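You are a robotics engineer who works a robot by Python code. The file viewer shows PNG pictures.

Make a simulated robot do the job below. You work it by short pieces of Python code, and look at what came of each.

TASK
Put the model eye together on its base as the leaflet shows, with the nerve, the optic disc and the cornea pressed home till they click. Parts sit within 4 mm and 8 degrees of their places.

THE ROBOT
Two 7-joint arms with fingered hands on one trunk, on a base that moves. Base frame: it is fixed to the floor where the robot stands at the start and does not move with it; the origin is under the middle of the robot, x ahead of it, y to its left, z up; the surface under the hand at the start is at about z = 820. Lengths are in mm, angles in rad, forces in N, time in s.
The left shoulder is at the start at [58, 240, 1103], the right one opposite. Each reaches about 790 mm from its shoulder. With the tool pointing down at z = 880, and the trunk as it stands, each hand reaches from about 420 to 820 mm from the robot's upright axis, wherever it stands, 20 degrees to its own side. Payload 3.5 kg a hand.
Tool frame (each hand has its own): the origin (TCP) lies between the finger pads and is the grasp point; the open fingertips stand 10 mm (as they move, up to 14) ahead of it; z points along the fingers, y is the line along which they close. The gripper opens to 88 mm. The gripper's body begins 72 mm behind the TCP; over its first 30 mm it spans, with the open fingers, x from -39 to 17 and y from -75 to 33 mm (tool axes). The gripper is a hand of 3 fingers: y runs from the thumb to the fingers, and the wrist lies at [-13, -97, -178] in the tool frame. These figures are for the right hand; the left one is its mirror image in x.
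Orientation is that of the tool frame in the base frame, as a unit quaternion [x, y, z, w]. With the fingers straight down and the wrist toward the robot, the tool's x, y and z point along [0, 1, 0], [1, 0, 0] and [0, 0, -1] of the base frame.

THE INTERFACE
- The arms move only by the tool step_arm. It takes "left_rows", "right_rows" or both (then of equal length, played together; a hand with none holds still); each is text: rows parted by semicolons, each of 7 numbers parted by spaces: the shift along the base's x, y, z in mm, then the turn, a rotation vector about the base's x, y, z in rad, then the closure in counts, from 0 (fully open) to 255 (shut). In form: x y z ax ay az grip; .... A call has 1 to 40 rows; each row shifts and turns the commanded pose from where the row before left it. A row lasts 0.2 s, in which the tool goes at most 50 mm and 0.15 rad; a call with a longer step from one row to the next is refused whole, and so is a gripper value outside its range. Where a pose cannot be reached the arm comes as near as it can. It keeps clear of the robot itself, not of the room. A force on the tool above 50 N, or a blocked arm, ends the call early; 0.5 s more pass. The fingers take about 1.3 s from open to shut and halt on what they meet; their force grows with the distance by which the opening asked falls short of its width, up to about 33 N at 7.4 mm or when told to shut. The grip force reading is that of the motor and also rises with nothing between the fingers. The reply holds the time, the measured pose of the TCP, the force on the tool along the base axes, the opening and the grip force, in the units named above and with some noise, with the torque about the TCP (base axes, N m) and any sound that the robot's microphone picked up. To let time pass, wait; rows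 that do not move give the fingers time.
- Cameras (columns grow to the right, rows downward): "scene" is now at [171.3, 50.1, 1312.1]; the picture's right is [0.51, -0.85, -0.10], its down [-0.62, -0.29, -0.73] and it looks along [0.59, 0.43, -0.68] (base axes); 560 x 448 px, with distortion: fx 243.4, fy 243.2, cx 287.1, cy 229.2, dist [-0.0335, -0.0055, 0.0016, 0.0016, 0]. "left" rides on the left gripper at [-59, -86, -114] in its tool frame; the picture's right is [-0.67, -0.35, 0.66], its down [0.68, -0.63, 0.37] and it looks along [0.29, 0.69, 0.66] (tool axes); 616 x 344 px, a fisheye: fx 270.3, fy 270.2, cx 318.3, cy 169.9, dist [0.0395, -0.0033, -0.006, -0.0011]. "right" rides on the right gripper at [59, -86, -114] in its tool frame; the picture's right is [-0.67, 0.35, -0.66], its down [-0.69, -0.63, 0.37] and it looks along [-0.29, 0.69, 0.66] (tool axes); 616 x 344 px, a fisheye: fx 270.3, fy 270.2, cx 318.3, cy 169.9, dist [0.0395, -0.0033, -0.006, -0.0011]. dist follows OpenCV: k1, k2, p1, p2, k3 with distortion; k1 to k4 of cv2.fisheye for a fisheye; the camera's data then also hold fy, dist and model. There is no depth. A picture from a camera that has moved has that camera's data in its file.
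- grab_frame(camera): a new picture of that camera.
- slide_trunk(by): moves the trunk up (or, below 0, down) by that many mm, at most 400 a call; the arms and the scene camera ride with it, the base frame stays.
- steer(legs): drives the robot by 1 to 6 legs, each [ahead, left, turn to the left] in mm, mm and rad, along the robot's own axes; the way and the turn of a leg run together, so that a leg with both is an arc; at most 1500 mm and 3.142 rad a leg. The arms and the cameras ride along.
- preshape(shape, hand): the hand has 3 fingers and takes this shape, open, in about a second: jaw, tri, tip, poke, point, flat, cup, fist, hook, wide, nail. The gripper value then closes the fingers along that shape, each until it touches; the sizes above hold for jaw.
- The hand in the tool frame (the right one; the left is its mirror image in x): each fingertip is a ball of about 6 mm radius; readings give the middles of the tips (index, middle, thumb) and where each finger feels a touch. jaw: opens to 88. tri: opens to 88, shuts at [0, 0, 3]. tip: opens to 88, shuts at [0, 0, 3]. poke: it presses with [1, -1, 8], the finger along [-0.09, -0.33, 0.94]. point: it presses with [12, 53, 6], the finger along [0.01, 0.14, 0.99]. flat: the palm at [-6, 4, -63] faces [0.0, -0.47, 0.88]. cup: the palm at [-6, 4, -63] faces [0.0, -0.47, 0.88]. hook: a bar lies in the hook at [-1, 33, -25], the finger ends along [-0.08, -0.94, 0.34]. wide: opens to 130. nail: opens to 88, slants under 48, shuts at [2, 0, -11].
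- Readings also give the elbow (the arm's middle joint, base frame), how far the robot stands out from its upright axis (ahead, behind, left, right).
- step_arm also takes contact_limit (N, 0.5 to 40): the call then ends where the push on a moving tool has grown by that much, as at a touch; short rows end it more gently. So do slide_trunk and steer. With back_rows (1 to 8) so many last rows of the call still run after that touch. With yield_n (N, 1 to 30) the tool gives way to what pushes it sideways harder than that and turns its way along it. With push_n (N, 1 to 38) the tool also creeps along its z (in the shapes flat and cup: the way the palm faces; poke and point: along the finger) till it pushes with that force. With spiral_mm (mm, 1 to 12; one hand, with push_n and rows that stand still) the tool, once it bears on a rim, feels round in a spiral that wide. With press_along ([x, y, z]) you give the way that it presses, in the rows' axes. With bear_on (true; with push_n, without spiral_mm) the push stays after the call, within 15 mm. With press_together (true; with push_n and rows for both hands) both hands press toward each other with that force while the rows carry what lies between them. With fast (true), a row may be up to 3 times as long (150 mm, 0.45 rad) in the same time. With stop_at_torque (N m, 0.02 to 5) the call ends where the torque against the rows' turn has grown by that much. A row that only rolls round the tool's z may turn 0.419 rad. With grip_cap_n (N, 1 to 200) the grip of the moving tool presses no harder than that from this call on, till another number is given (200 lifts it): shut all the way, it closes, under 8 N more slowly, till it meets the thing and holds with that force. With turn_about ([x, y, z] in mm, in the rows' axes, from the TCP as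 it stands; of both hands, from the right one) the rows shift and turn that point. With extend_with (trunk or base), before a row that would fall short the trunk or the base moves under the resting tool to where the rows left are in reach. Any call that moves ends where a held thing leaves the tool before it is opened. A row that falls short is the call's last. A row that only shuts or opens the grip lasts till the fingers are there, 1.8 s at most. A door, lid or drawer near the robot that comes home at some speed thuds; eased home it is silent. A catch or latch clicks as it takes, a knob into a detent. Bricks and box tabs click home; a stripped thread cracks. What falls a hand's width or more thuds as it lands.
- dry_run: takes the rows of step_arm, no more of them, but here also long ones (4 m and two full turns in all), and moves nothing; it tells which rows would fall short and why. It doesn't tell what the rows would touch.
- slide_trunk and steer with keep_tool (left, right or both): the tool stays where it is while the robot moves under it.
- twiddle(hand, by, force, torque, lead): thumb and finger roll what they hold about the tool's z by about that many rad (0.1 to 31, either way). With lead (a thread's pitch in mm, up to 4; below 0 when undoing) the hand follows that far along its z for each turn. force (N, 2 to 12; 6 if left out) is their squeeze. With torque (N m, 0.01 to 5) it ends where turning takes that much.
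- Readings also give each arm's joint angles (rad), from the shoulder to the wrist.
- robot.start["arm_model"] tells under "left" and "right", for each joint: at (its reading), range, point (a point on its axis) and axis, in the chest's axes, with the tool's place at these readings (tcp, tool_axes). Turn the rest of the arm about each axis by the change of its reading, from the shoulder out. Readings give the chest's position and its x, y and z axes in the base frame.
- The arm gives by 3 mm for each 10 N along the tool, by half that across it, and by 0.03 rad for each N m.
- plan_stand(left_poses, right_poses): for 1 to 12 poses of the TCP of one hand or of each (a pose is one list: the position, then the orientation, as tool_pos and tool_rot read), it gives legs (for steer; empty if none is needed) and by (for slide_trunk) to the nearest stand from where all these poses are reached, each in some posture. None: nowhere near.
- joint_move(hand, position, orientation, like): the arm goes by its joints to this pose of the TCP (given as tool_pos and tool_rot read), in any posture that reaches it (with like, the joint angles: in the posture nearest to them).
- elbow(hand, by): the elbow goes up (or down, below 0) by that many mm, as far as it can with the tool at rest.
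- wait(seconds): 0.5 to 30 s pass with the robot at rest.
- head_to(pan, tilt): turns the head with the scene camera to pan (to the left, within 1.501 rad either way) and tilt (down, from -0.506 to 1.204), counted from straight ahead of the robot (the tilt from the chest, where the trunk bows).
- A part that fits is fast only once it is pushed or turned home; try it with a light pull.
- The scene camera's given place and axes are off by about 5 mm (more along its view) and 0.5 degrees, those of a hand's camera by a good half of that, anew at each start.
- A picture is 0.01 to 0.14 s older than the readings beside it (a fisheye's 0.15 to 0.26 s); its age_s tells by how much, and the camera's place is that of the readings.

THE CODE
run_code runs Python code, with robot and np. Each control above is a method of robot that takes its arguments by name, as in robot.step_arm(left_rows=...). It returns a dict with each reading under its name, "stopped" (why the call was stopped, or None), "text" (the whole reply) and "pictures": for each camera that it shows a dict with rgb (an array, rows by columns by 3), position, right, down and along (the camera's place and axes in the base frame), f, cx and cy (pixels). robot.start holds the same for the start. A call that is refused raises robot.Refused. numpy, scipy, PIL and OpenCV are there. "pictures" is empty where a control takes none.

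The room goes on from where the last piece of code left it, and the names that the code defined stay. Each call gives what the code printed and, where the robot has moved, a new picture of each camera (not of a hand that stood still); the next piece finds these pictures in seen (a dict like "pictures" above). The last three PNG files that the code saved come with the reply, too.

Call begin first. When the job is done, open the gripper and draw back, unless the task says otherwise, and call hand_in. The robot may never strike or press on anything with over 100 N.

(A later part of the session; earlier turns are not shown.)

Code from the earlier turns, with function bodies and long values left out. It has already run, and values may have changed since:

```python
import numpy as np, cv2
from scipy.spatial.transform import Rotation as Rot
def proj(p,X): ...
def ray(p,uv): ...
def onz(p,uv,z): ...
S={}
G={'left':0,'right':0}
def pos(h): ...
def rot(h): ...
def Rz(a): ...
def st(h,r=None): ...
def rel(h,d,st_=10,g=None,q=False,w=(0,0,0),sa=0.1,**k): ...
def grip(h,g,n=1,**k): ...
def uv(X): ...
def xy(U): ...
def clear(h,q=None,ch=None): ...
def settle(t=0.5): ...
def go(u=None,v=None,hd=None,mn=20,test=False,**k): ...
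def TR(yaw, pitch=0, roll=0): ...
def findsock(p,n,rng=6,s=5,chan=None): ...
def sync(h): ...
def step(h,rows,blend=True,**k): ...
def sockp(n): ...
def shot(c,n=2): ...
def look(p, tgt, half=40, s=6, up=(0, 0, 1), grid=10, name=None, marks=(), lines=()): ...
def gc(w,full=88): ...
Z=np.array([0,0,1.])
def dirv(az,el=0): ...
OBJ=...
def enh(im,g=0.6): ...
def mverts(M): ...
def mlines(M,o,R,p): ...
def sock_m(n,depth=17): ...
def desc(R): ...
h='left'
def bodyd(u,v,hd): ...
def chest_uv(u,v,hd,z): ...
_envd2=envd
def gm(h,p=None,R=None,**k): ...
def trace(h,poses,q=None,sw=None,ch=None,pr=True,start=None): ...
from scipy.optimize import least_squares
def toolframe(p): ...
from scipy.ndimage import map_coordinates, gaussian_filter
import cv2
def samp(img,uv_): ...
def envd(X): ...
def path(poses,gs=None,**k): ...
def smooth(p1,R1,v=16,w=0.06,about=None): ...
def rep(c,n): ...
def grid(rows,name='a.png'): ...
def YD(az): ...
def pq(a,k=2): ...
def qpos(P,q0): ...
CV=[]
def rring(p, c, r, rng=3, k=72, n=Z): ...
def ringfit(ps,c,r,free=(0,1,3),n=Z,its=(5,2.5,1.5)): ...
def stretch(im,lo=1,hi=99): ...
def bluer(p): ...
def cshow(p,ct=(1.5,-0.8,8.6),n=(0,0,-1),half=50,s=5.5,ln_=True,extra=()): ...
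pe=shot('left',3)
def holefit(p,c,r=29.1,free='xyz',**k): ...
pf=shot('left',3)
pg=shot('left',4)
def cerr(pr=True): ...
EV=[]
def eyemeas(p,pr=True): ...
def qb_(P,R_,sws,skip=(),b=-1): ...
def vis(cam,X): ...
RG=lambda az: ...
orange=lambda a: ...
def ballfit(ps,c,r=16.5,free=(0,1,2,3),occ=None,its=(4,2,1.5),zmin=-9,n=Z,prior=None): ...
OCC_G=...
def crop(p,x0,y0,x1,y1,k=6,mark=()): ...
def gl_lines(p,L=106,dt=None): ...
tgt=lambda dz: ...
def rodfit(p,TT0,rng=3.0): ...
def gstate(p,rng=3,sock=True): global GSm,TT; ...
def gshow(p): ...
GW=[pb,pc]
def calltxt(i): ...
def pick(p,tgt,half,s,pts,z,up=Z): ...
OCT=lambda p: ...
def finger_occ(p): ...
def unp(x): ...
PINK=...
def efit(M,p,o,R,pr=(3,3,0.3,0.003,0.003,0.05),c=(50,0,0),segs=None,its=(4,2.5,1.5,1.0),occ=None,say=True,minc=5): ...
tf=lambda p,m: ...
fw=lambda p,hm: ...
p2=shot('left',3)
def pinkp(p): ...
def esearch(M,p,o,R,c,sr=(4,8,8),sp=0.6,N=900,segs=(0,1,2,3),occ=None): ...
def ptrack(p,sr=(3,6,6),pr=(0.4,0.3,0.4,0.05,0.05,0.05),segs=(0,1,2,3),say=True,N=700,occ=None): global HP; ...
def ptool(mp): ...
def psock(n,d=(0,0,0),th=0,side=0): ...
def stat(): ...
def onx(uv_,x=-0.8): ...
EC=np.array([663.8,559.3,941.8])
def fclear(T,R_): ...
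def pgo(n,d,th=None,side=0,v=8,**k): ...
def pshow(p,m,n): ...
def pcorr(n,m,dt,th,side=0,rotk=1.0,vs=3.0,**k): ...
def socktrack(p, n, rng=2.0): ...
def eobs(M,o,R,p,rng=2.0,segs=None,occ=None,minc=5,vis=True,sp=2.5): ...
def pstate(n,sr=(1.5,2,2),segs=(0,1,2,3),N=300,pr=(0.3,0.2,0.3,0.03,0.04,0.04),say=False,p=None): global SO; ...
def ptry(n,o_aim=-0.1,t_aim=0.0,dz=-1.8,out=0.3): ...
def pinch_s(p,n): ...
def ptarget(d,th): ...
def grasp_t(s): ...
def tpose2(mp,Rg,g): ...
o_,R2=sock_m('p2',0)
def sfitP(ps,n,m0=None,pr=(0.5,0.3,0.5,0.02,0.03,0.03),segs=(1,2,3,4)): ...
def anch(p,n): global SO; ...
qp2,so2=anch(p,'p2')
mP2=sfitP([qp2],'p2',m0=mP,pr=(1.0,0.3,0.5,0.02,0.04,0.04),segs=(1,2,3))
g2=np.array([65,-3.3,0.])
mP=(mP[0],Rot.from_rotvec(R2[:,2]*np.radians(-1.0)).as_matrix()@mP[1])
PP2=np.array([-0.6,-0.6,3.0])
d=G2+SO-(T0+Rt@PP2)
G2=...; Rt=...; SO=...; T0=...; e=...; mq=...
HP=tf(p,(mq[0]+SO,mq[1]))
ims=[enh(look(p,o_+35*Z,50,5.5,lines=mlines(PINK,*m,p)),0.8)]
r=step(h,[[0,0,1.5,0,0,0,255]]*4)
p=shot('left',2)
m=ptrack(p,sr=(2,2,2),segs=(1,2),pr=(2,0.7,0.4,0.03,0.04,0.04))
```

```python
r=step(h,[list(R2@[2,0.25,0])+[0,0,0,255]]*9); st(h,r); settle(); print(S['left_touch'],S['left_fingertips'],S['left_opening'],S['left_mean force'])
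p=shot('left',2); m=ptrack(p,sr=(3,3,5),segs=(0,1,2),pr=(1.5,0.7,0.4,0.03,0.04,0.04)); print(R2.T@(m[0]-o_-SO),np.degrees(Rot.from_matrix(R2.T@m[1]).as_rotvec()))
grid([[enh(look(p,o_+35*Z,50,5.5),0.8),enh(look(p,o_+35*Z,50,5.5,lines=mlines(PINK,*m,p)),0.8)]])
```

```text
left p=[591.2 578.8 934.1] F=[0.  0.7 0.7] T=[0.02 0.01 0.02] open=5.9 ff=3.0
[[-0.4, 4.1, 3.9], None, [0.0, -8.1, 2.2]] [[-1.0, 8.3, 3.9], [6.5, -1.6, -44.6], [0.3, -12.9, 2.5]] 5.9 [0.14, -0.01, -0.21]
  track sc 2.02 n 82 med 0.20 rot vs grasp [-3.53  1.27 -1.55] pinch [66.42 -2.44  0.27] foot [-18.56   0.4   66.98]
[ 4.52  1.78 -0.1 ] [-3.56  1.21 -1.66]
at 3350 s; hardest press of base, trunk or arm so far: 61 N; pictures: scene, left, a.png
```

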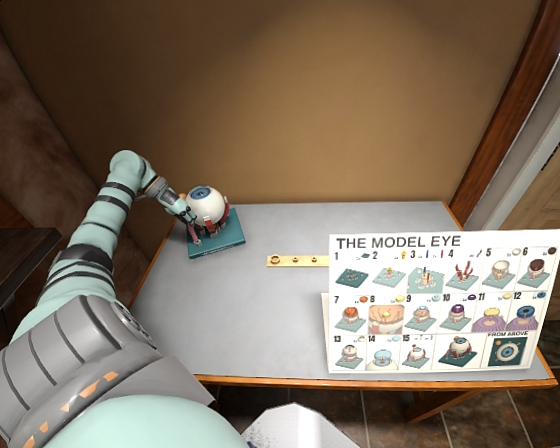

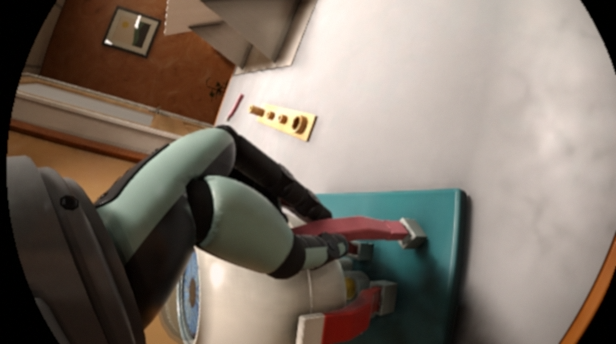

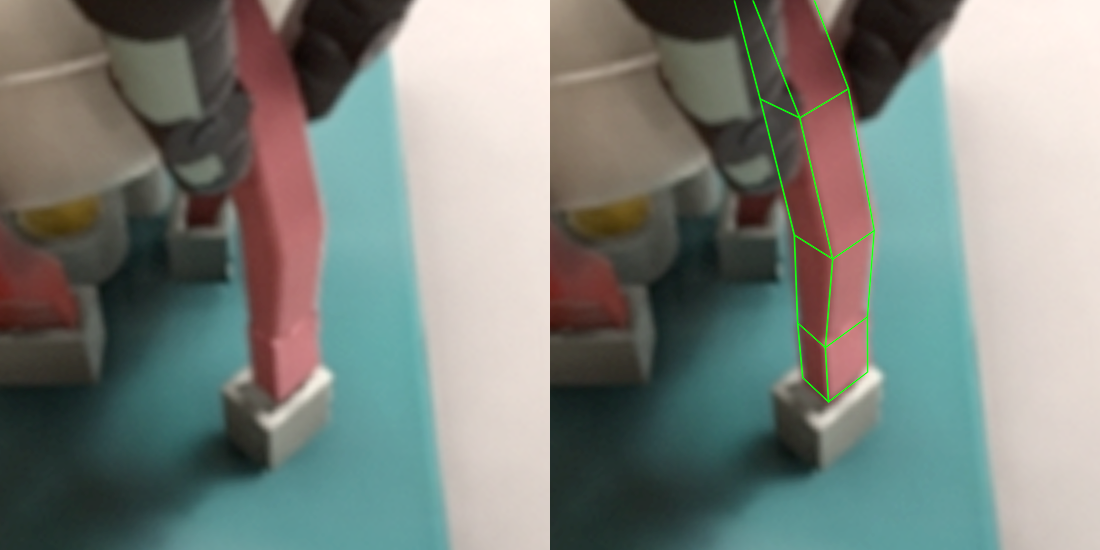

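```python
OBJ.pop('pk2'); B0=rot(h).copy()
W=[(pos(h)+R2@[25,22,0],B0),(np.array([550,500,980.]),Rz(22)@B0),(np.array([585,420,980.]),Rz(70)@B0),(np.array([655,410,980.]),Rz(130)@B0),(np.array([730,455,980.]),Rz(180)@B0),ptool(psock('p1',(25,5,0),0)),ptool(psock('p1',(-17,0,0),0))]
print([ (w[0].round(),desc(w[1])) for w in W[-2:]])
for sw in (52,65,80): print(sw); trace(h,W,sw=sw)
```

```text
[(array([739., 539., 954.]), 'y az 78 z az 173 el -76'), (array([734., 541., 912.]), 'y az 78 z az 173 el -76')]
52
    [ 0.03  1.14  0.61  1.17  2.55 -2.39 -0.95] (0.31, 5) ('ledge', 53) e 0.000
    [-0.15  1.02  0.7   1.74  2.23 -1.94 -0.55] (0.31, 5) ('ledge', 38) e 0.000
    [ 0.    0.97  0.43  2.07  1.45 -1.75  0.5 ] (0.31, 5) ('ledge', 38) e 0.000
    [ 0.49  0.96 -0.03  1.77  1.28 -2.42  1.83] (0.31, 5) ('ledge', 38) e 0.000
    [ 1.02  0.91 -0.33  0.82  1.25 -2.52  2.4 ] (0.23, 6) ('bwall', 27) e 0.001
    [ 1.14  0.93 -0.37  0.36  0.91 -2.02  1.94] (0.23, 6) ('bwall', -2) e 0.002
    [ 1.12  0.88 -0.37  0.25  0.82 -1.86  1.89] (0.21, 4) ('bwall', -2) e 0.002
65
    [-0.06  1.25  0.49  1.16  2.59 -2.17 -1.12] (0.27, 5) ('ledge', 42) e 0.001
    [-0.28  1.15  0.64  1.73  2.25 -1.7  -0.68] (0.27, 5) ('ledge', 16) e 0.001
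    [-0.09  1.15  0.37  2.07  1.45 -1.53  0.53] (0.27, 5) ('ledge', 16) e 0.001
    [ 0.52  1.13 -0.2   1.77  1.37 -2.29  1.9 ] (0.27, 5) ('ledge', 16) e 0.001
    [ 1.07  0.99 -0.56  0.83  1.44 -2.45  2.44] (0.27, 5) ('ledge', 16) e 0.001
    [ 1.16  0.97 -0.6   0.36  1.13 -2.    1.97] (0.27, 5) ('bwall', -2) e 0.002
    [ 1.14  0.9  -0.6   0.25  1.04 -1.85  1.91] (0.22, 4) ('bwall', -2) e 0.002
80
    [-0.16  1.38  0.34  1.16  2.69 -1.97 -1.29] (0.18, 5) ('ledge', 48) e 0.000
    [-0.46  1.31  0.6   1.72  2.33 -1.44 -0.84] (0.18, 5) ('ledge', 26) e 0.000
    [-0.21  1.35  0.32  2.06  1.43 -1.28  0.56] (0.18, 5) ('ledge', 25) e 0.000
    [ 0.61  1.32 -0.44  1.77  1.44 -2.09  1.95] (0.18, 5) ('ledge', 25) e 0.000
    [ 1.15  1.07 -0.86  0.83  1.62 -2.33  2.44] (0.18, 5) ('ledge', 25) e 0.001
    [ 1.2   1.   -0.88  0.36  1.36 -1.96  1.99] (0.18, 5) ('bwall', -2) e 0.002
    [ 1.16  0.93 -0.87  0.25  1.28 -1.82  1.93] (0.18, 5) ('bwall', -2) e 0.002
at 3350 s; hardest press of base, trunk or arm so far: 61 N; pictures: none, as the robot has not moved
```

```python
ps_=[GW[2],pe,CV[0],EV[2],pg]
grid([[enh(q['rgb'][:, :555],0.7) for q in ps_[:2]],[enh(q['rgb'][:, :555],0.7) for q in ps_[2:4]]])
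for q in ps_: print(q['position'],uv(q['position']))
t=calltxt(164); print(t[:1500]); print(calltxt(165)[:600])
```

```text
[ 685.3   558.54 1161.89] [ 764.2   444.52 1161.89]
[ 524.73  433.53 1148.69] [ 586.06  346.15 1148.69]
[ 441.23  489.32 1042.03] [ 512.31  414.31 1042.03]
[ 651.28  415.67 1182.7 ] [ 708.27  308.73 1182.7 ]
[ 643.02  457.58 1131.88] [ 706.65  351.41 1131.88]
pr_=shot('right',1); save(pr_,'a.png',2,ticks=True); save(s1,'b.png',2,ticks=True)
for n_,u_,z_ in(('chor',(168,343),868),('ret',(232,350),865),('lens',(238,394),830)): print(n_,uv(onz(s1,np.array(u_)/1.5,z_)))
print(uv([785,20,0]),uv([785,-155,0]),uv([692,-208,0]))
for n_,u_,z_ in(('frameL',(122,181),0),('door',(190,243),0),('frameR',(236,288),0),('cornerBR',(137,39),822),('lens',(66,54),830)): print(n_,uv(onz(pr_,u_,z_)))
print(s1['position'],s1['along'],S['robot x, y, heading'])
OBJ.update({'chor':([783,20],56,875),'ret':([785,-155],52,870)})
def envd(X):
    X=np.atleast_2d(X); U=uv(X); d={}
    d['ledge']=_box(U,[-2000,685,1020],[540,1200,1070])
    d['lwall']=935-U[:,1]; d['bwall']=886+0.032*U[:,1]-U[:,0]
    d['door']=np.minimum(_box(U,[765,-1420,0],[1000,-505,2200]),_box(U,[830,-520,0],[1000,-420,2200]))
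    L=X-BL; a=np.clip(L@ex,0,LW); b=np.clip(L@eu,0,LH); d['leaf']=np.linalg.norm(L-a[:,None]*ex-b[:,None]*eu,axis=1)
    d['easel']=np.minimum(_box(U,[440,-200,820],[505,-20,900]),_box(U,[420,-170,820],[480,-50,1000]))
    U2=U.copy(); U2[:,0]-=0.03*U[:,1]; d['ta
at 3350 s; hardest press of base, trunk or arm so far: 61 N; pictures: a.png
```

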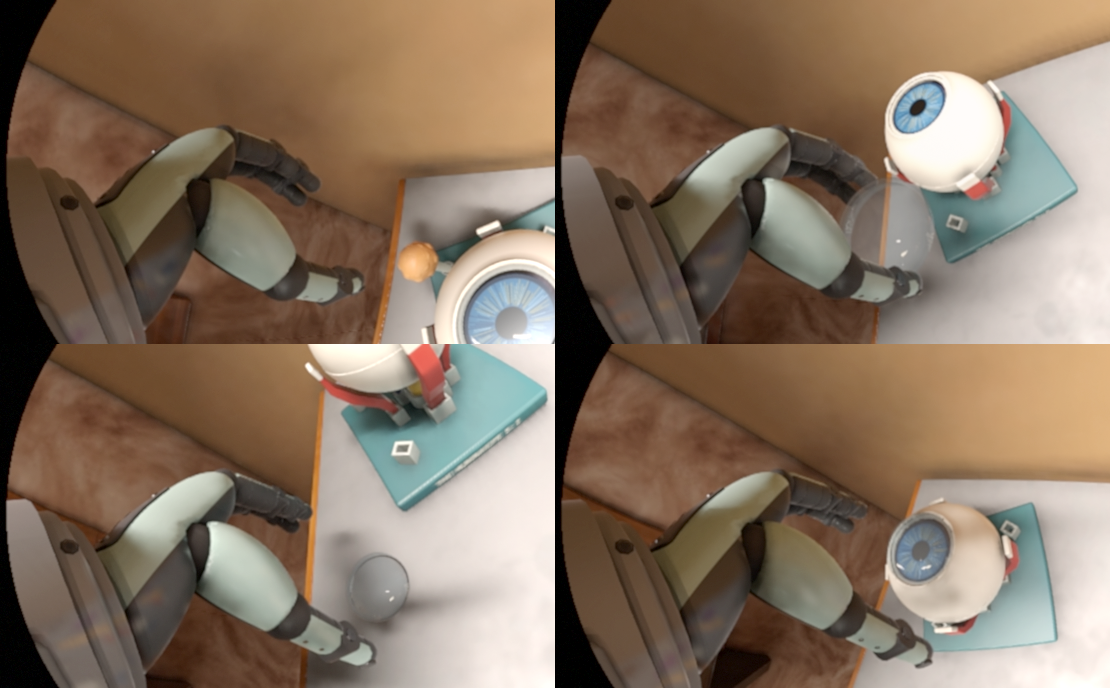

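```python
def cornerobs(q,xy_,rng):
    out=[]; img=q['rgb'].astype(np.float32); img=(img[...,1]-img[...,2])/(img.sum(2)+30)*300
    for z in np.arange(500,1500,20):
        X=np.r_[xy_,z]; v=X-q['position']; m=np.cross(v,Z); m/=np.linalg.norm(m); s=np.linspace(-rng,rng,121); U=proj(q,X+s[:,None]*m); u0=U[60]
        if not(20<u0[0]<600 and 8<u0[1]<336) or np.hypot(u0[0]-318,u0[1]-170)>295 or cv2.pointPolygonTest(OCC_G,tuple(map(float,u0)),True)>-25 or u0[0]>300: continue
        y=gaussian_filter(samp(img,U[None])[0],4,order=1); j=10+np.argmax(abs(y[10:-10])); out.append((q['position'],ray(q,U[j])))
    return out
xy0=xy([915,935,0])[:2]
for rng in (70,30,15):
    ob=sum([cornerobs(q,xy0,rng) for q in ps_+[CV[1],CV[2],pf,p2]],[])
    f=lambda x:np.array([np.cross(np.r_[d[:2]/np.linalg.norm(d[:2]),0],np.r_[x-o[:2],0])[2] for o,d in ob])
    s_=least_squares(f,xy0,loss='cauchy',f_scale=2); xy0=s_.x; print(uv(np.r_[xy0,0]),len(ob),np.median(abs(s_.fun)))
print([uv(onz(GW[2],u_,822.7)).round() for u_ in ((404,179),(480,174),(550,168))],[uv(onz(EV[2],u_,822.7)).round() for u_ in ((366,136),(450,137),(550,140))])
```

```text
[934.33 951.13   0.  ] 125 0.7097393777188472
[933.25 950.83   0.  ] 137 0.5940682564242223
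[932.87 950.68   0.  ] 137 0.7885116644596337
[array([902., 611., 823.]), array([899., 501., 823.]), array([896., 410., 823.])] [array([904., 609., 823.]), array([898., 447., 823.]), array([894., 298., 823.])]
at 3350 s; hardest press of base, trunk or arm so far: 61 N; pictures: none, as the robot has not moved
```

```python
_envd3=envd
def envd(X):
    d=_envd3(X); d['bwall']=d['bwall']+14; return d
for i in range(3):
    sync(h); path(smooth(*W[i],v=9,w=0.05)); stat(); print(S['left_opening'])
settle(); p=shot('left',2); m=ptrack(p,sr=(3,3,5),segs=(0,1,2),pr=(1.5,0.7,0.4,0.03,0.04,0.04)); print(S['left_touch'])
for st__ in ((38,175.5,-44,1190),(38,175.5,-44,1160),(38,175.5,-36,1140)):
    ch=chest_uv(*st__); print(st__,bodyd(*st__[:3])); pq(qb_(*ptool(psock('p1',(20,3,0),0)),(55,70,90)),2)
grid([[enh(look(p,m[0]+35*Z,50,5.5,lines=mlines(PINK,*m,p)),0.8)]])
```

```text
left p=[571.3 585.  959.3] F=[-0.3 -0.1  0. ] T=[-0.02  0.01  0.  ] open=5.9 ff=3.2
[-0.02  1.18  0.58  1.19  2.57 -2.31 -1.01]
Traceback (most recent call last):
  File "code394", line 3, in envd
    d=_envd4(X); U=uv(np.atleast_2d(X))
  File "code391", line 4, in envd
    d=_envd3(X); U=uv(np.atleast_2d(X)); d['lwall']=968-0.032*U[:,0]-U[:,1]; d['floor']=U[:,2]
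  File "code394", line 3, in envd
    d=_envd4(X); U=uv(np.atleast_2d(X))
  File "code391", line 4, in envd
    d=_envd3(X); U=uv(np.atleast_2d(X)); d['lwall']=968-0.032*U[:,0]-U[:,1]; d['floor']=U[:,2]
RecursionError: maximum recursion depth exceeded
at 3352 s; hardest press of base, trunk or arm so far: 61 N; pictures: scene, left
```

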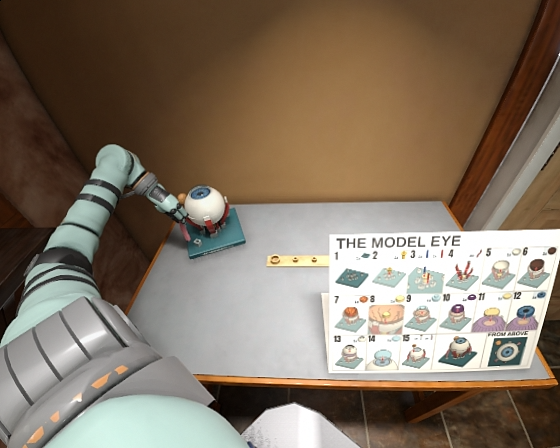

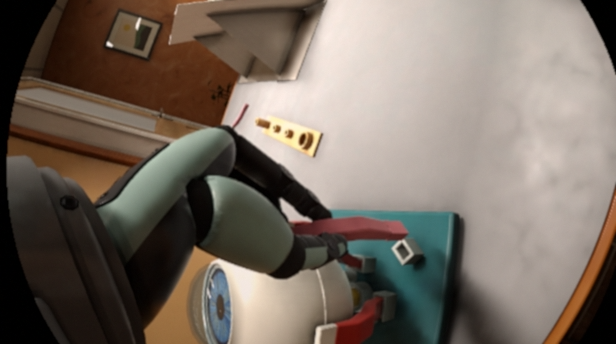

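```python
_envd_top=_envd3
_envd3=lambda X:_envd2(X)
def envd(X):
    d=_envd_top(X); d['bwall']=d['bwall']+14; return d
print(clear(h))
for i in (1,2):
    sync(h); path(smooth(*W[i],v=9,w=0.05)); stat(); print(S['left_opening'])
settle(); p=shot('left',2); m=ptrack(p,sr=(3,3,5),segs=(0,1,2),pr=(1.5,0.7,0.4,0.03,0.04,0.04)); print(S['left_touch'])
for st__ in ((38,175.5,-44,1190),(38,175.5,-44,1160),(38,175.5,-36,1140)):
    ch=chest_uv(*st__); print(st__,bodyd(*st__[:3])); pq(qb_(*ptool(psock('p1',(20,3,0),0)),(55,70,90)),2)
grid([[enh(look(p,m[0]+35*Z,50,5.5,lines=mlines(PINK,*m,p)),0.8)]])
```

```text
{'ledge': 45, 'lwall': 303, 'bwall': 198, 'door': 919, 'leaf': 292, 'easel': 367, 'table': 197, 'eye': 82, 'm270': 164, 'm0': 144, 'm90': 86, 'm180': 111, 'rack': 467, 'gland': 103, 'eye2': 70, 'eye3': 67, 'eye4': 70, 'floor': 1017, 'tleg': 217, 'corb': 64}
left p=[548.7 499.9 979.8] F=[0.4 0.5 0. ] T=[-0.01 -0.03 -0.01] open=5.9 ff=2.9
[-0.16  1.02  0.71  1.75  2.24 -1.94 -0.54]
   sw 52 [('ledge', 37), ('corb', 52)]
5.9
left p=[585.1 418.5 979.8] F=[ 0.4  0.4 -0.1] T=[0.02 0.03 0.02] open=5.9 ff=3.5
[-0.03  1.    0.42  2.09  1.45 -1.71  0.52]
   sw 55 [('ledge', 64), ('corb', 79)]
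5.9
  track sc 1.67 n 84 med 0.20 rot vs grasp [-6.94  0.2  -2.62] pinch [64.81 -2.4   0.57] foot [-19.2   -1.41  65.13]
[[-0.9, 4.2, 4.1], None, [-0.1, -7.3, 3.5]]
(38, 175.5, -44, 1190) {'col': 21, 'legs': 260, 'wall': 431}
    [(5, 55, '[ 0.83  1.11 -0.16  0.63  1.08 -2.24  2.13]', 0.59, ('bwall', 5)), (4, 70, '[ 0.86  1.18 -0.43  0.63  1.31 -2.19  2.18]', 0.59, ('bwall', 4))]
(38, 175.5, -44, 1160) {'col': 21, 'legs': 260, 'wall': 431}
    [(4, 55, '[ 0.79  1.17 -0.09  0.76  1.21 -2.42  2.23]', 0.44, ('bwall', 4)), (4, 70, '[ 0.83  1.26 -0.36  0.76  1.43 -2.35  2.27]', 0.51, ('bwall', 4))]
(38, 175.5, -36, 1140) {'col': 19, 'legs': 261, 'wall': 438}
    [(4, 55, '[ 1.11  1.05 -0.34  0.62  1.18 -2.38  2.19]', 0.49, ('bwall', 4)), (4, 70, '[ 1.16  1.12 -0.62  0.62  1.41 -2.32  2.22]', 0.55, ('bwall', 4))]
at 3360 s; hardest press of base, trunk or arm so far: 61 N; pictures: scene, left, a.png
```

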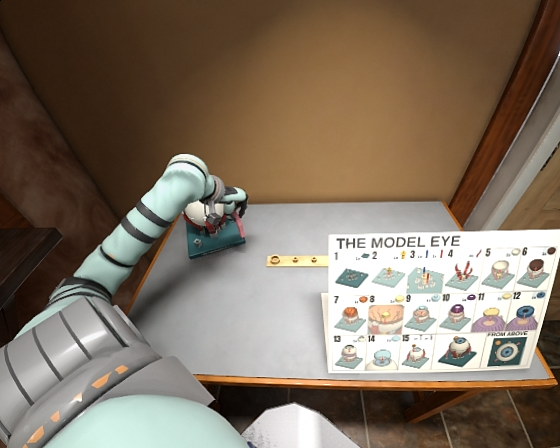

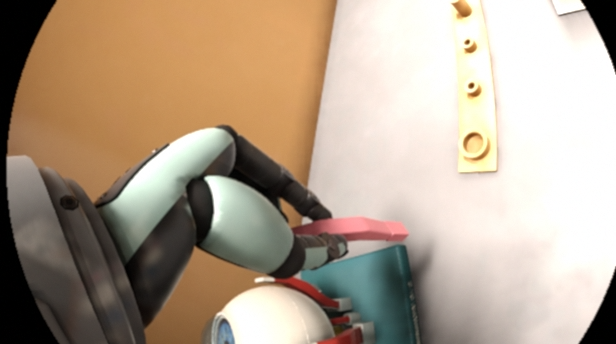

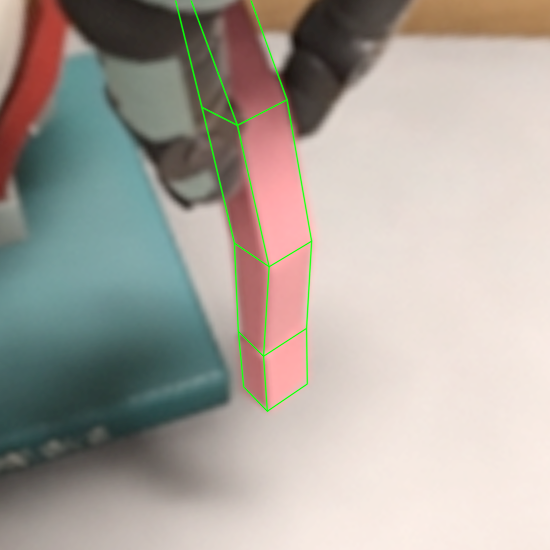

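```python
go(hd=-44,mn=15); sync(h); stat(); print(pos(h),S['left_opening'])
Wf=[W[3],(np.array([715,455,985.]),Rz(176)@B0),ptool(psock('p1',(35,2,-25),0)),ptool(psock('p1',(14,1,0),0))]
trace(h,Wf,sw=60)
for w in Wf[:2]:
    sync(h); path(smooth(*w,v=9,w=0.05)); stat(); print(S['left_opening'])
settle(); p=shot('left',3); m=ptrack(p,sr=(3,3,3),segs=(0,1,2),pr=(1.5,0.7,0.4,0.03,0.04,0.04)); print(S['left_touch']); s=shot('scene',3)
grid([[enh(look(p,m[0]+35*Z,50,5.5,lines=mlines(PINK,*m,p)),0.8),look(s,pos(h)+[30,-30,90],140,1.96)]])
```

```text
way [ 39.01 175.46 -44.  ] {'lledge': 64, 'lcorb': 79, 'col': 18}
at [ 33.84 170.3  -44.29]
   sw 54 [('ledge', 111), ('corb', 126)]
[607.8 337.6 979.4] 6.7
    [ 0.22  1.11  0.15  1.85  1.35 -2.35  1.87] (0.42, 4) ('ledge', 100) e 0.000
    [ 0.68  1.13 -0.17  1.16  1.6  -2.73  2.61] (0.13, 6) ('bwall', 65) e 0.000
    [ 0.83  1.13 -0.26  0.73  1.29 -2.4   2.31] (0.13, 6) ('bwall', 15) e 0.000
    [ 0.86  1.11 -0.28  0.57  1.12 -2.17  2.11] (0.13, 6) ('bwall', 6) e 0.001
left p=[655.5 409.8 979.6] F=[-0.7  0.9  0.5] T=[-0.02  0.01  0.01] open=6.0 ff=2.8
[ 0.22  1.11  0.16  1.86  1.37 -2.38  1.89]
   sw 60 [('eye2', 131), ('eye3', 132)]
6.0
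left p=[713.8 455.8 984.4] F=[-0.5 -0.2  0.3] T=[0.01 0.03 0.02] open=6.0 ff=2.8
[ 0.74  1.3  -0.47  1.2   1.74 -2.52  2.59]
   sw 78 [('bwall', 69), ('eye3', 112)]
6.0
  track sc 1.65 n 75 med 0.29 rot vs grasp [-5.2  -2.36 -2.69] pinch [65.23 -2.87  0.44] foot [-19.72  -4.12  65.33]
[[-0.7, 4.0, 3.8], None, [0.6, -7.0, 3.6]]
at 3375 s; hardest press of base, trunk or arm so far: 61 N; pictures: scene, right, left, a.png
```

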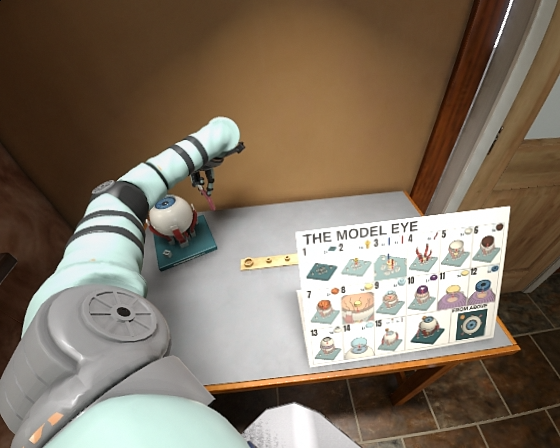

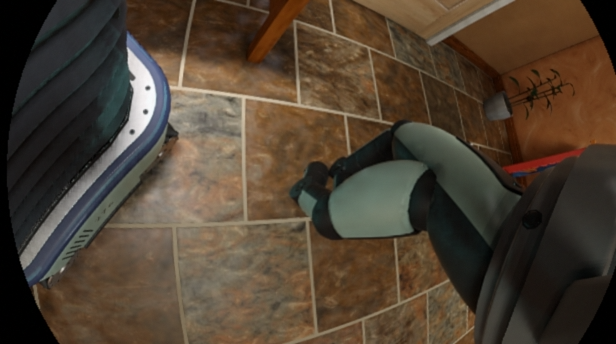

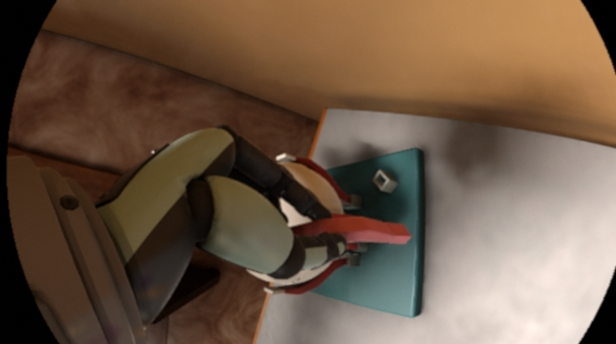

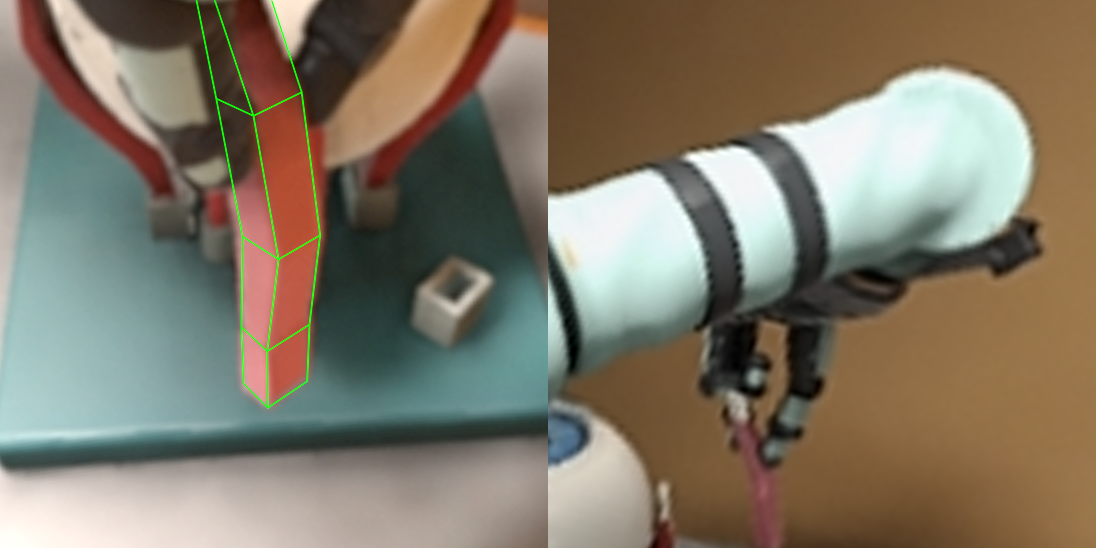

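```python
def fclear(T,R_):
    m_=(T+R_@HP[0],R_@HP[1]); V_=mverts(PINK)[4:].reshape(-1,3)@m_[1].T+m_[0]; return np.linalg.norm(V_-EC,axis=1)-60
TH=0.5
pgo('p1',(35,3,-25),v=7); stat(); pgo('p1',(13,1.5,0),v=5,contact_limit=4); stat()
SO=np.zeros(3); settle(); p=shot('left',3); print(findsock(p,'p1',5)); f=findsock(p,'p1',5)
if f and f[1]>0.5: SO=f[2]
prP=(1.0,0.6,0.4,0.03,0.04,0.04)
p,m,d,a=pstate('p1',sr=(2,3,3),segs=(0,1,2),N=600,pr=prP,say=True,p=p); grid([pshow(p,m,'p1')])
```

```text
left p=[731.7 515.2 962.5] F=[ 0.2 -0.2 -0.5] T=[0.04 0.01 0.04] open=6.0 ff=3.0
[ 0.84  1.22 -0.52  0.8   1.48 -2.35  2.37]
   sw 75 [('bwall', 20), ('eye3', 69)]
left p=[735.4 540.6 940.6] F=[-0.6  0.   0.1] T=[-0.01 -0.01  0.  ] open=6.0 ff=3.1
[ 0.85  1.2  -0.55  0.68  1.36 -2.17  2.21]
   sw 77 [('bwall', 14), ('eye3', 42)]
(array([415.09, 235.24]), 0.6006137728691101, array([ 1.07, -0.75,  0.  ]))
  track sc 1.52 n 82 med 0.31 rot vs grasp [-4.97 -3.32 -3.3 ] pinch [64.36 -2.96  0.39] foot [-20.2   -5.12  64.21]
>> foot [13.88  0.68 -0.23] tilt [ 0.38 -0.64 -0.22] F [-0.07  0.01 -0.09] sock [ 1.23 -0.73] 44 in hand [-20.2   -5.12  64.21] med 0.35 fclear 4.8
at 3381 s; hardest press of base, trunk or arm so far: 61 N; pictures: scene, left, a.png
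```

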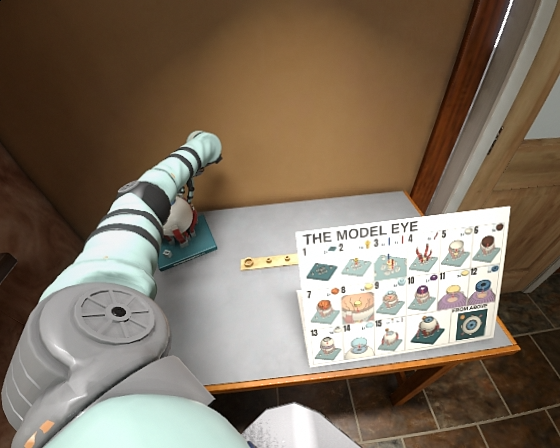

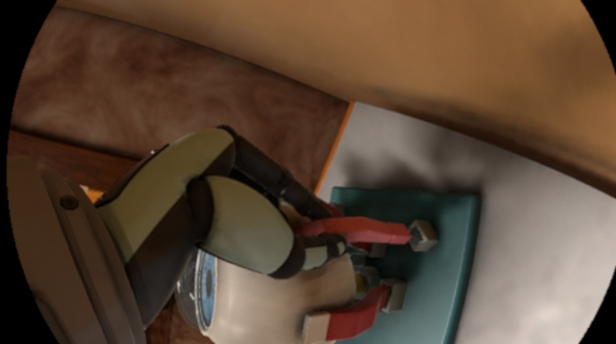

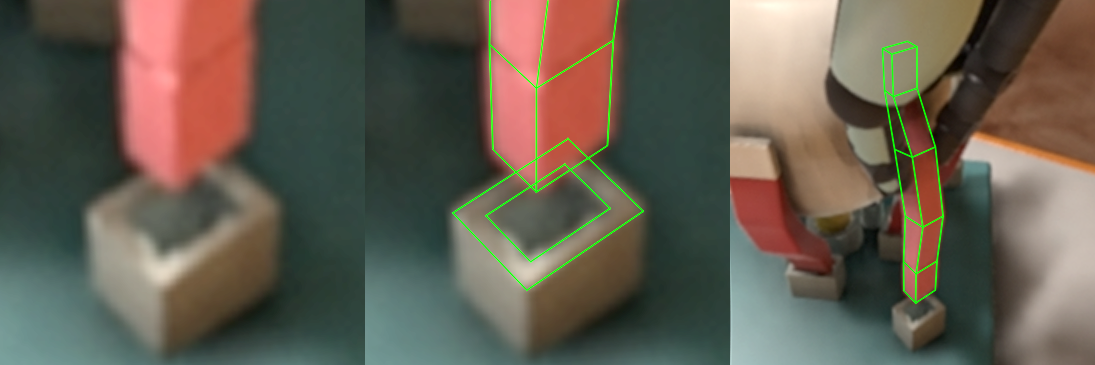

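```python
o_,R2=sock_m('p1',0); gP=np.array([65.0,-2.9,0.4]); prP=(0.5,0.4,0.3,0.03,0.04,0.04)
kwp=dict(sr=(1.5,1.5,1.5),segs=(0,1,2),pr=prP)
rel(h,R2@(np.array([4,0,0])-d),st_=2,q=True); p,m,d,a=pstate('p1',**kwp); ims=pshow(p,m,'p1')[:2]
rel(h,R2@(np.array([1.8,0,0])-d),st_=1.2,q=True); p,m,d,a=pstate('p1',**kwp); grid([ims,pshow(p,m,'p1')[:2]])
```

```text
>> foot [ 4.3  -0.62  0.76] tilt [ 0.05 -0.24 -0.25] F [0.23 0.16 0.03] sock [ 1.42 -0.49] 33 in hand [-20.22  -4.91  64.59] med 0.18 fclear 1.0
>> foot [3.07 0.39 0.  ] tilt [ 0.25 -0.29 -0.1 ] F [ 0.18  0.25 -0.68] sock [ 1.   -0.18] 37 in hand [-20.07  -4.85  64.61] med 0.26 fclear 2.1
at 3385 s; hardest press of base, trunk or arm so far: 61 N; pictures: scene, left, a.png
```

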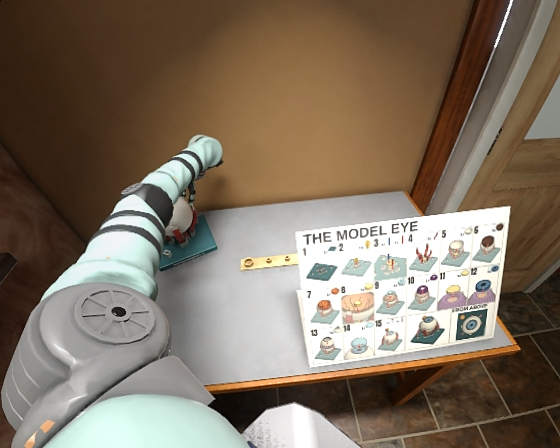

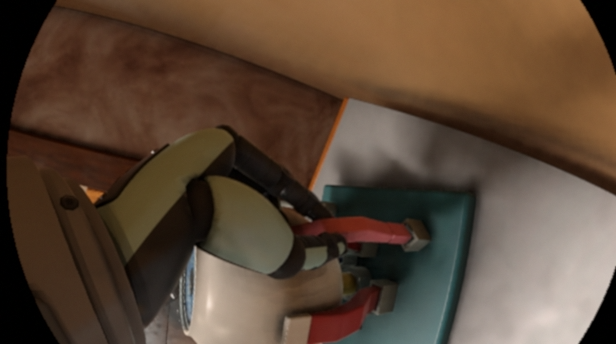

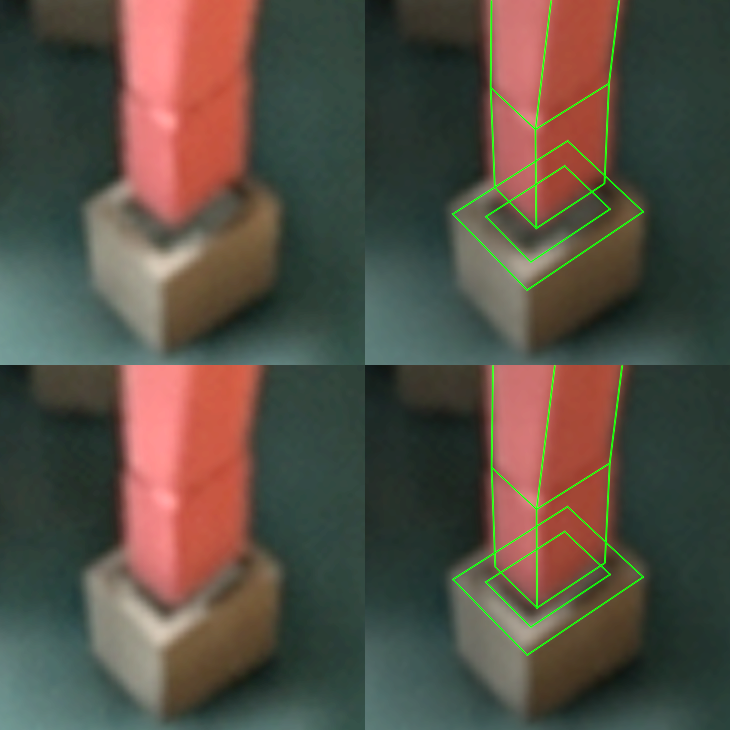

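```python
step(h,[list(R2@[-1.2,-0.3,0])+[0,0,0,255]])
for i in range(5):
    step(h,[[0,0,-1.3,0,0,0,255]]); settle(); print(pos(h),S['left_mean force'],S['left_opening'])
    if S['left_mean force'][2]>0.9: break
p,m,d,a=pstate('p1',sr=(1.5,1.5,1.5),segs=(1,2),pr=prP); grid([pshow(p,m,'p1')])
```

```text
[734.3 542.2 926.6] [-0.06, -0.33, 0.13] 6.0
[735.8 540.6 925.3] [-0.13, -0.18, 0.64] 6.0
[735.8 541.9 923.8] [0.1, 0.28, -0.47] 6.0
[734.4 541.  922. ] [0.09, 0.08, 0.15] 6.0
[734.3 540.8 920.2] [0.53, -0.05, 0.25] 6.0
>> foot [-6.76  0.68 -1.08] tilt [-1.67 -1.6  -2.16] F [-0.14 -0.17  0.27] sock [ 2.31 -2.45] 27 in hand [-22.46  -6.52  63.88] med 0.09 fclear -1.8
at 3392 s; hardest press of base, trunk or arm so far: 61 N; pictures: scene, left, a.png
```

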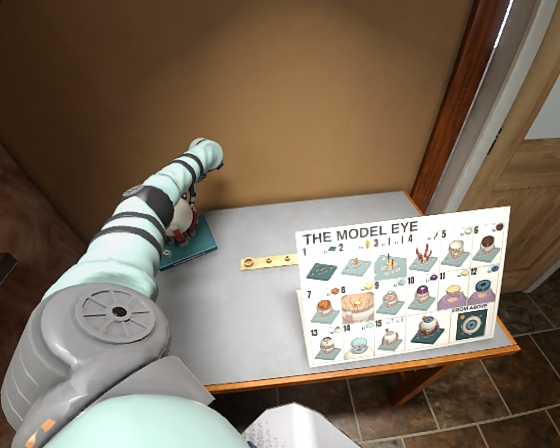

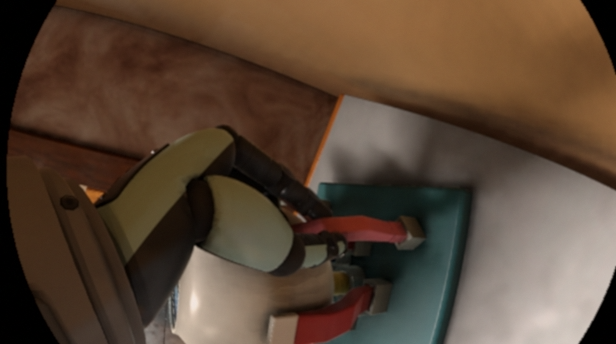

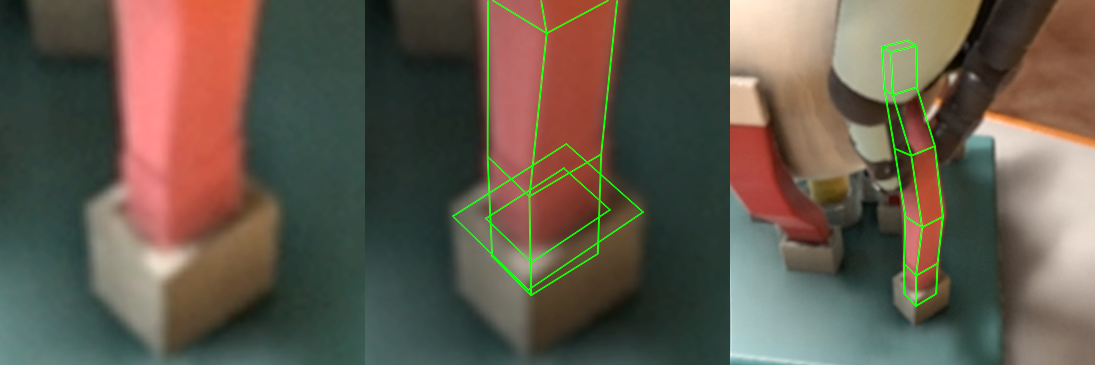

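```python
step(h,[list(R2@[-0.5,1.0,0.5])+[0,0,0,255]]*2)
for i in range(4):
    step(h,[[0,0,-1.5,0,0,0,255]]); settle(); print(pos(h),S['left_mean force'],S['left_opening'])
    if S['left_mean force'][2]>1.0: break
p,m,d,a=pstate('p1',sr=(1.5,1.5,1.5),segs=(1,2),pr=prP); stat(); ims=pshow(p,m,'p1')
grip(h,gc(22)); settle(); print(S['left_mean force']); p=shot('left',2)
ims2=[enh(look(p,o_+SO+6*Z,22,8.3),0.8)]
r=step(h,[list(R2@[3,0.4,0])+[0,0,0,G[h]]]*15,contact_limit=3.5); st(h,r); settle(); stat()
p=shot('left',3); HP=(None,HP[1]); q1a,so=anch(p,'p1'); SO=np.zeros(3); mQ=sfitP([q1a],'p1',pr=(1.0,0.3,0.5,0.02,0.03,0.03),segs=(1,2,3)); SO=so
grid([ims,ims2+[enh(look(q1a,o_+45*Z,65,2.81),0.8),enh(look(q1a,o_+45*Z,65,2.81,lines=mlines(PINK,*mQ,q1a)),0.8)]])
```

```text
[737.5 541.6 919.3] [-0.34, 0.23, 0.77] 4.0
[736.6 541.  919.3] [-0.92, -0.12, 0.68] 4.0
[736.8 541.7 916.2] [-0.88, -0.36, 0.57] 4.0
[737.3 542.  913.9] [-0.86, -0.1, 0.78] 4.0
>> foot [-12.26   2.9   -3.73] tilt [-3.02 -4.68 -1.86] F [-0.86  0.24  0.91] sock [ 1.87 -0.99] 16 in hand [-21.36 -10.11  63.87] med 0.06 fclear 0.6
   sw 77 [('bwall', 12), ('eye2', 28)]
left p=[737.7 542.1 913.5] F=[-0.3 -1.   0.3] T=[-0.01  0.03  0.02] open=24.1 ff=0.1
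[-0.23, 0.39, -0.13]
left p=[741.9 539.9 961. ] F=[-0.2  0.3  0.3] T=[-0.03  0.06 -0.01] open=23.6 ff=0.0
   sw 74 [('bwall', 6), ('eye3', 60)]
efit n 78 med 0.39 shift [ 1.84 -0.07 -0.5 ] rot [-0.42 -0.94 -0.11]
  foot [-15.16  -0.17  -0.5 ] tilt [-0.29  0.25  0.99]
at 3405 s; hardest press of base, trunk or arm so far: 61 N; pictures: scene, left, a.png
```

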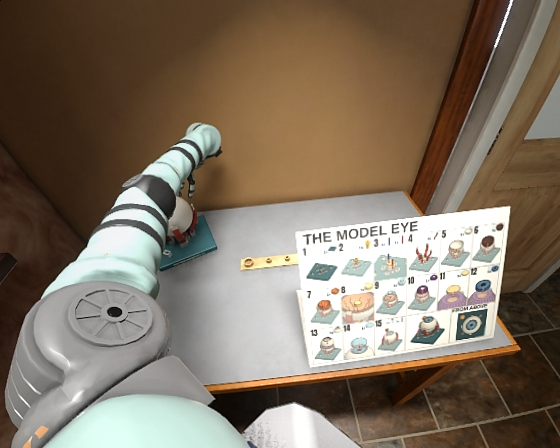

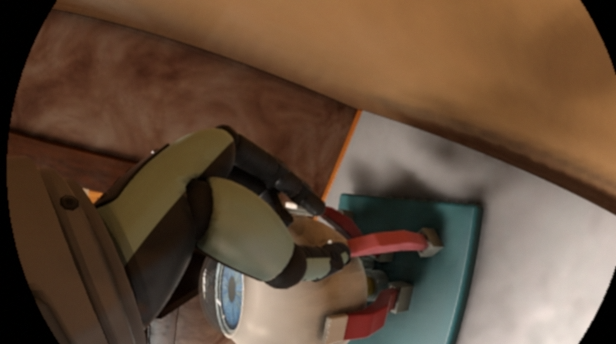

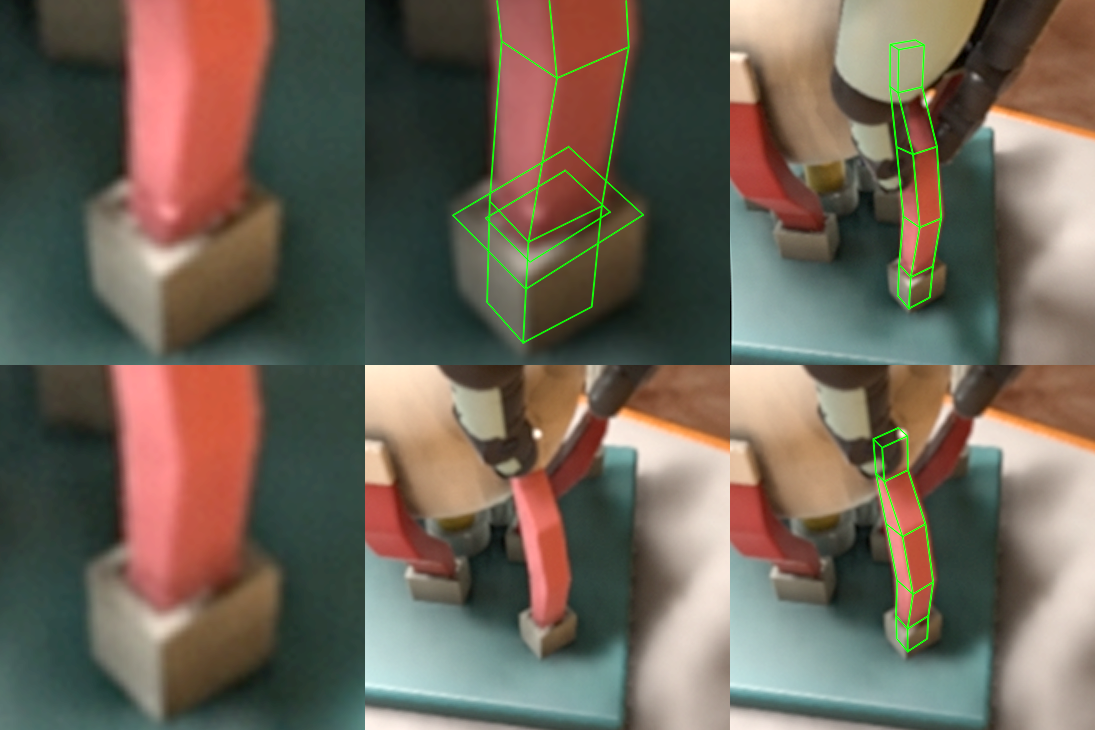

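```python
OBJ['pk1']=(list(sockp('p1')[:2]-5*dirv(-15.3)[:2]),12,946)
sync(h); path(smooth(pos(h)+[-12,-25,35],rot(h),v=8)); stat()
sync(h); path(smooth([745,470,960.],TR(72,0,5),v=8)); stat(); settle(); pv=shot('left',4)
q1b,so=anch(pv,'p1'); print(so); SO=np.zeros(3); mQ=sfitP([q1a,q1b],'p1',m0=mQ,pr=(1.5,0.3,0.5,0.02,0.04,0.04),segs=(1,2,3))
grid([[enh(look(q1b,o_+50*Z,65,4.2),0.8),enh(look(q1b,o_+50*Z,65,4.2,lines=mlines(PINK,*mQ,q1b)),0.8)]])
```

```text
left p=[731.1 514.1 994.5] F=[ 0.5 -0.1 -0.2] T=[0.02 0.01 0.01] open=23.6 ff=0.1
[ 0.87  1.24 -0.46  0.83  1.51 -2.48  2.41]
   sw 71 [('bwall', 20), ('eye3', 93)]
left p=[744.1 470.9 961.9] F=[-0.2  0.2 -0.2] T=[ 0.01 -0.01 -0.02] open=23.6 ff=0.0
[ 0.71  1.25 -0.41  1.09  1.45 -2.23  2.41]
   sw 75 [('bwall', 47), ('eye2', 89)]
[0.47 0.36 0.  ]
efit n 132 med 0.28 shift [ 2.97  0.07 -0.19] rot [-0.55  0.08 -1.19]
  foot [-14.03   0.15  -0.16] tilt [-0.83  0.33 -0.19]
at 3410 s; hardest press of base, trunk or arm so far: 61 N; pictures: scene, left, a.png
```

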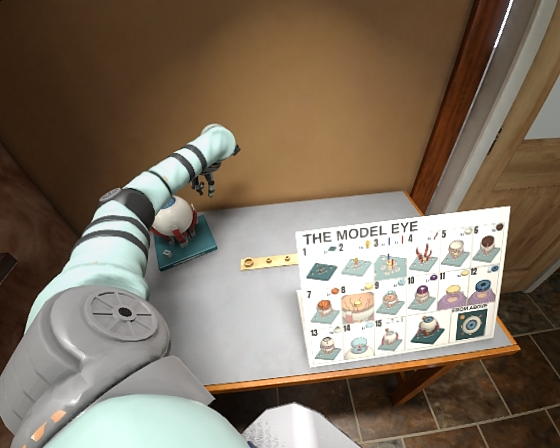

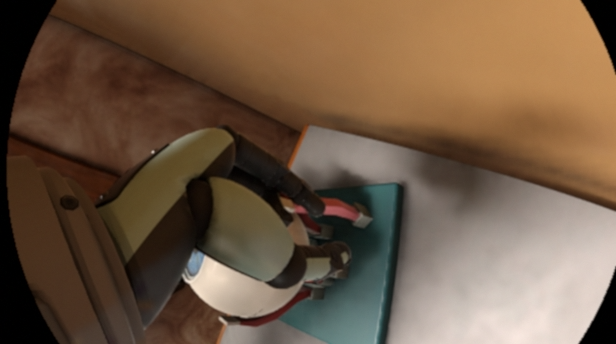

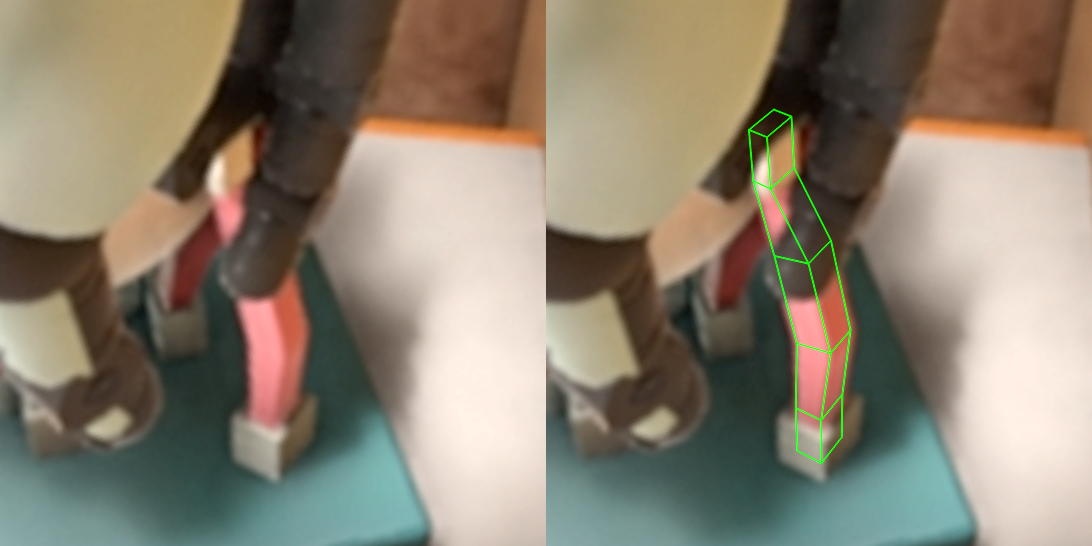

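```python
QV=[]
for P_,R_ in (((735,430,960.),TR(45,0,0)),((720,400,900.),TR(40,10,10))):
    gm(h,np.array(P_),R_); settle(); stat(); pv=shot('left',4); SO=np.zeros(3); q_,so=anch(pv,'p1'); print(so); QV.append(q_)
SO=np.zeros(3)
for qs_ in ([QV[0]],[QV[1]],QV+[q1a]): mQ=sfitP(qs_,'p1',m0=(None,R2),pr=(2.5,0.3,0.5,0.02,0.04,0.04),segs=(1,2,3,4))
mS=sock_m('p1',17)
grid([[enh(look(q_,o_+45*Z,(33,65),4.2,lines=L),0.8) for q_ in QV for L in ([],mlines(PINK,*mS,q_))]])
```

```text
err 0.8 mm 0.4 deg q [ 0.46  1.39 -0.33  1.47  1.36 -1.84  2.08] sw 83 ('eye2', 97) left p=[734.4 429.8 960.5] F=[-0.5 -0.1 -0.1] T=[-0.01  0.    0.04] open=23.6 ff=0.1
   sw 83 [('eye2', 97), ('eye3', 97)]
[ 0.2  -1.33  0.  ]
err 2.3 mm 0.3 deg q [ 0.53  1.23 -0.52  1.51  1.13 -2.    2.2 ] sw 83 ('m270', 107) left p=[718.8 398.2 900.7] F=[-0.6 -0.2  0.1] T=[-0.04  0.01 -0.02] open=23.6 ff=0.0
   sw 83 [('m270', 107), ('eye', 112)]
[-0.01 -3.49 -0.  ]
efit n 38 med 0.26 shift [-0.58 -0.04 -0.08] rot [0.11 0.96 0.6 ]
  foot [-17.58  -0.12   0.05] tilt [0.11 0.96 0.6 ]
efit n 4 med 0.05 shift [-0.14  0.03  0.01] rot [-0.   -0.17  1.59]
  foot [-17.14  -0.19  -0.02] tilt [-0.   -0.17  1.59]
efit n 121 med 0.31 shift [ 2.99 -0.02 -0.44] rot [-0.16  0.59  0.97]
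  foot [-14.01  -0.16  -0.35] tilt [-0.16  0.59  0.97]
at 3416 s; hardest press of base, trunk or arm so far: 61 N; pictures: scene, left, a.png
```

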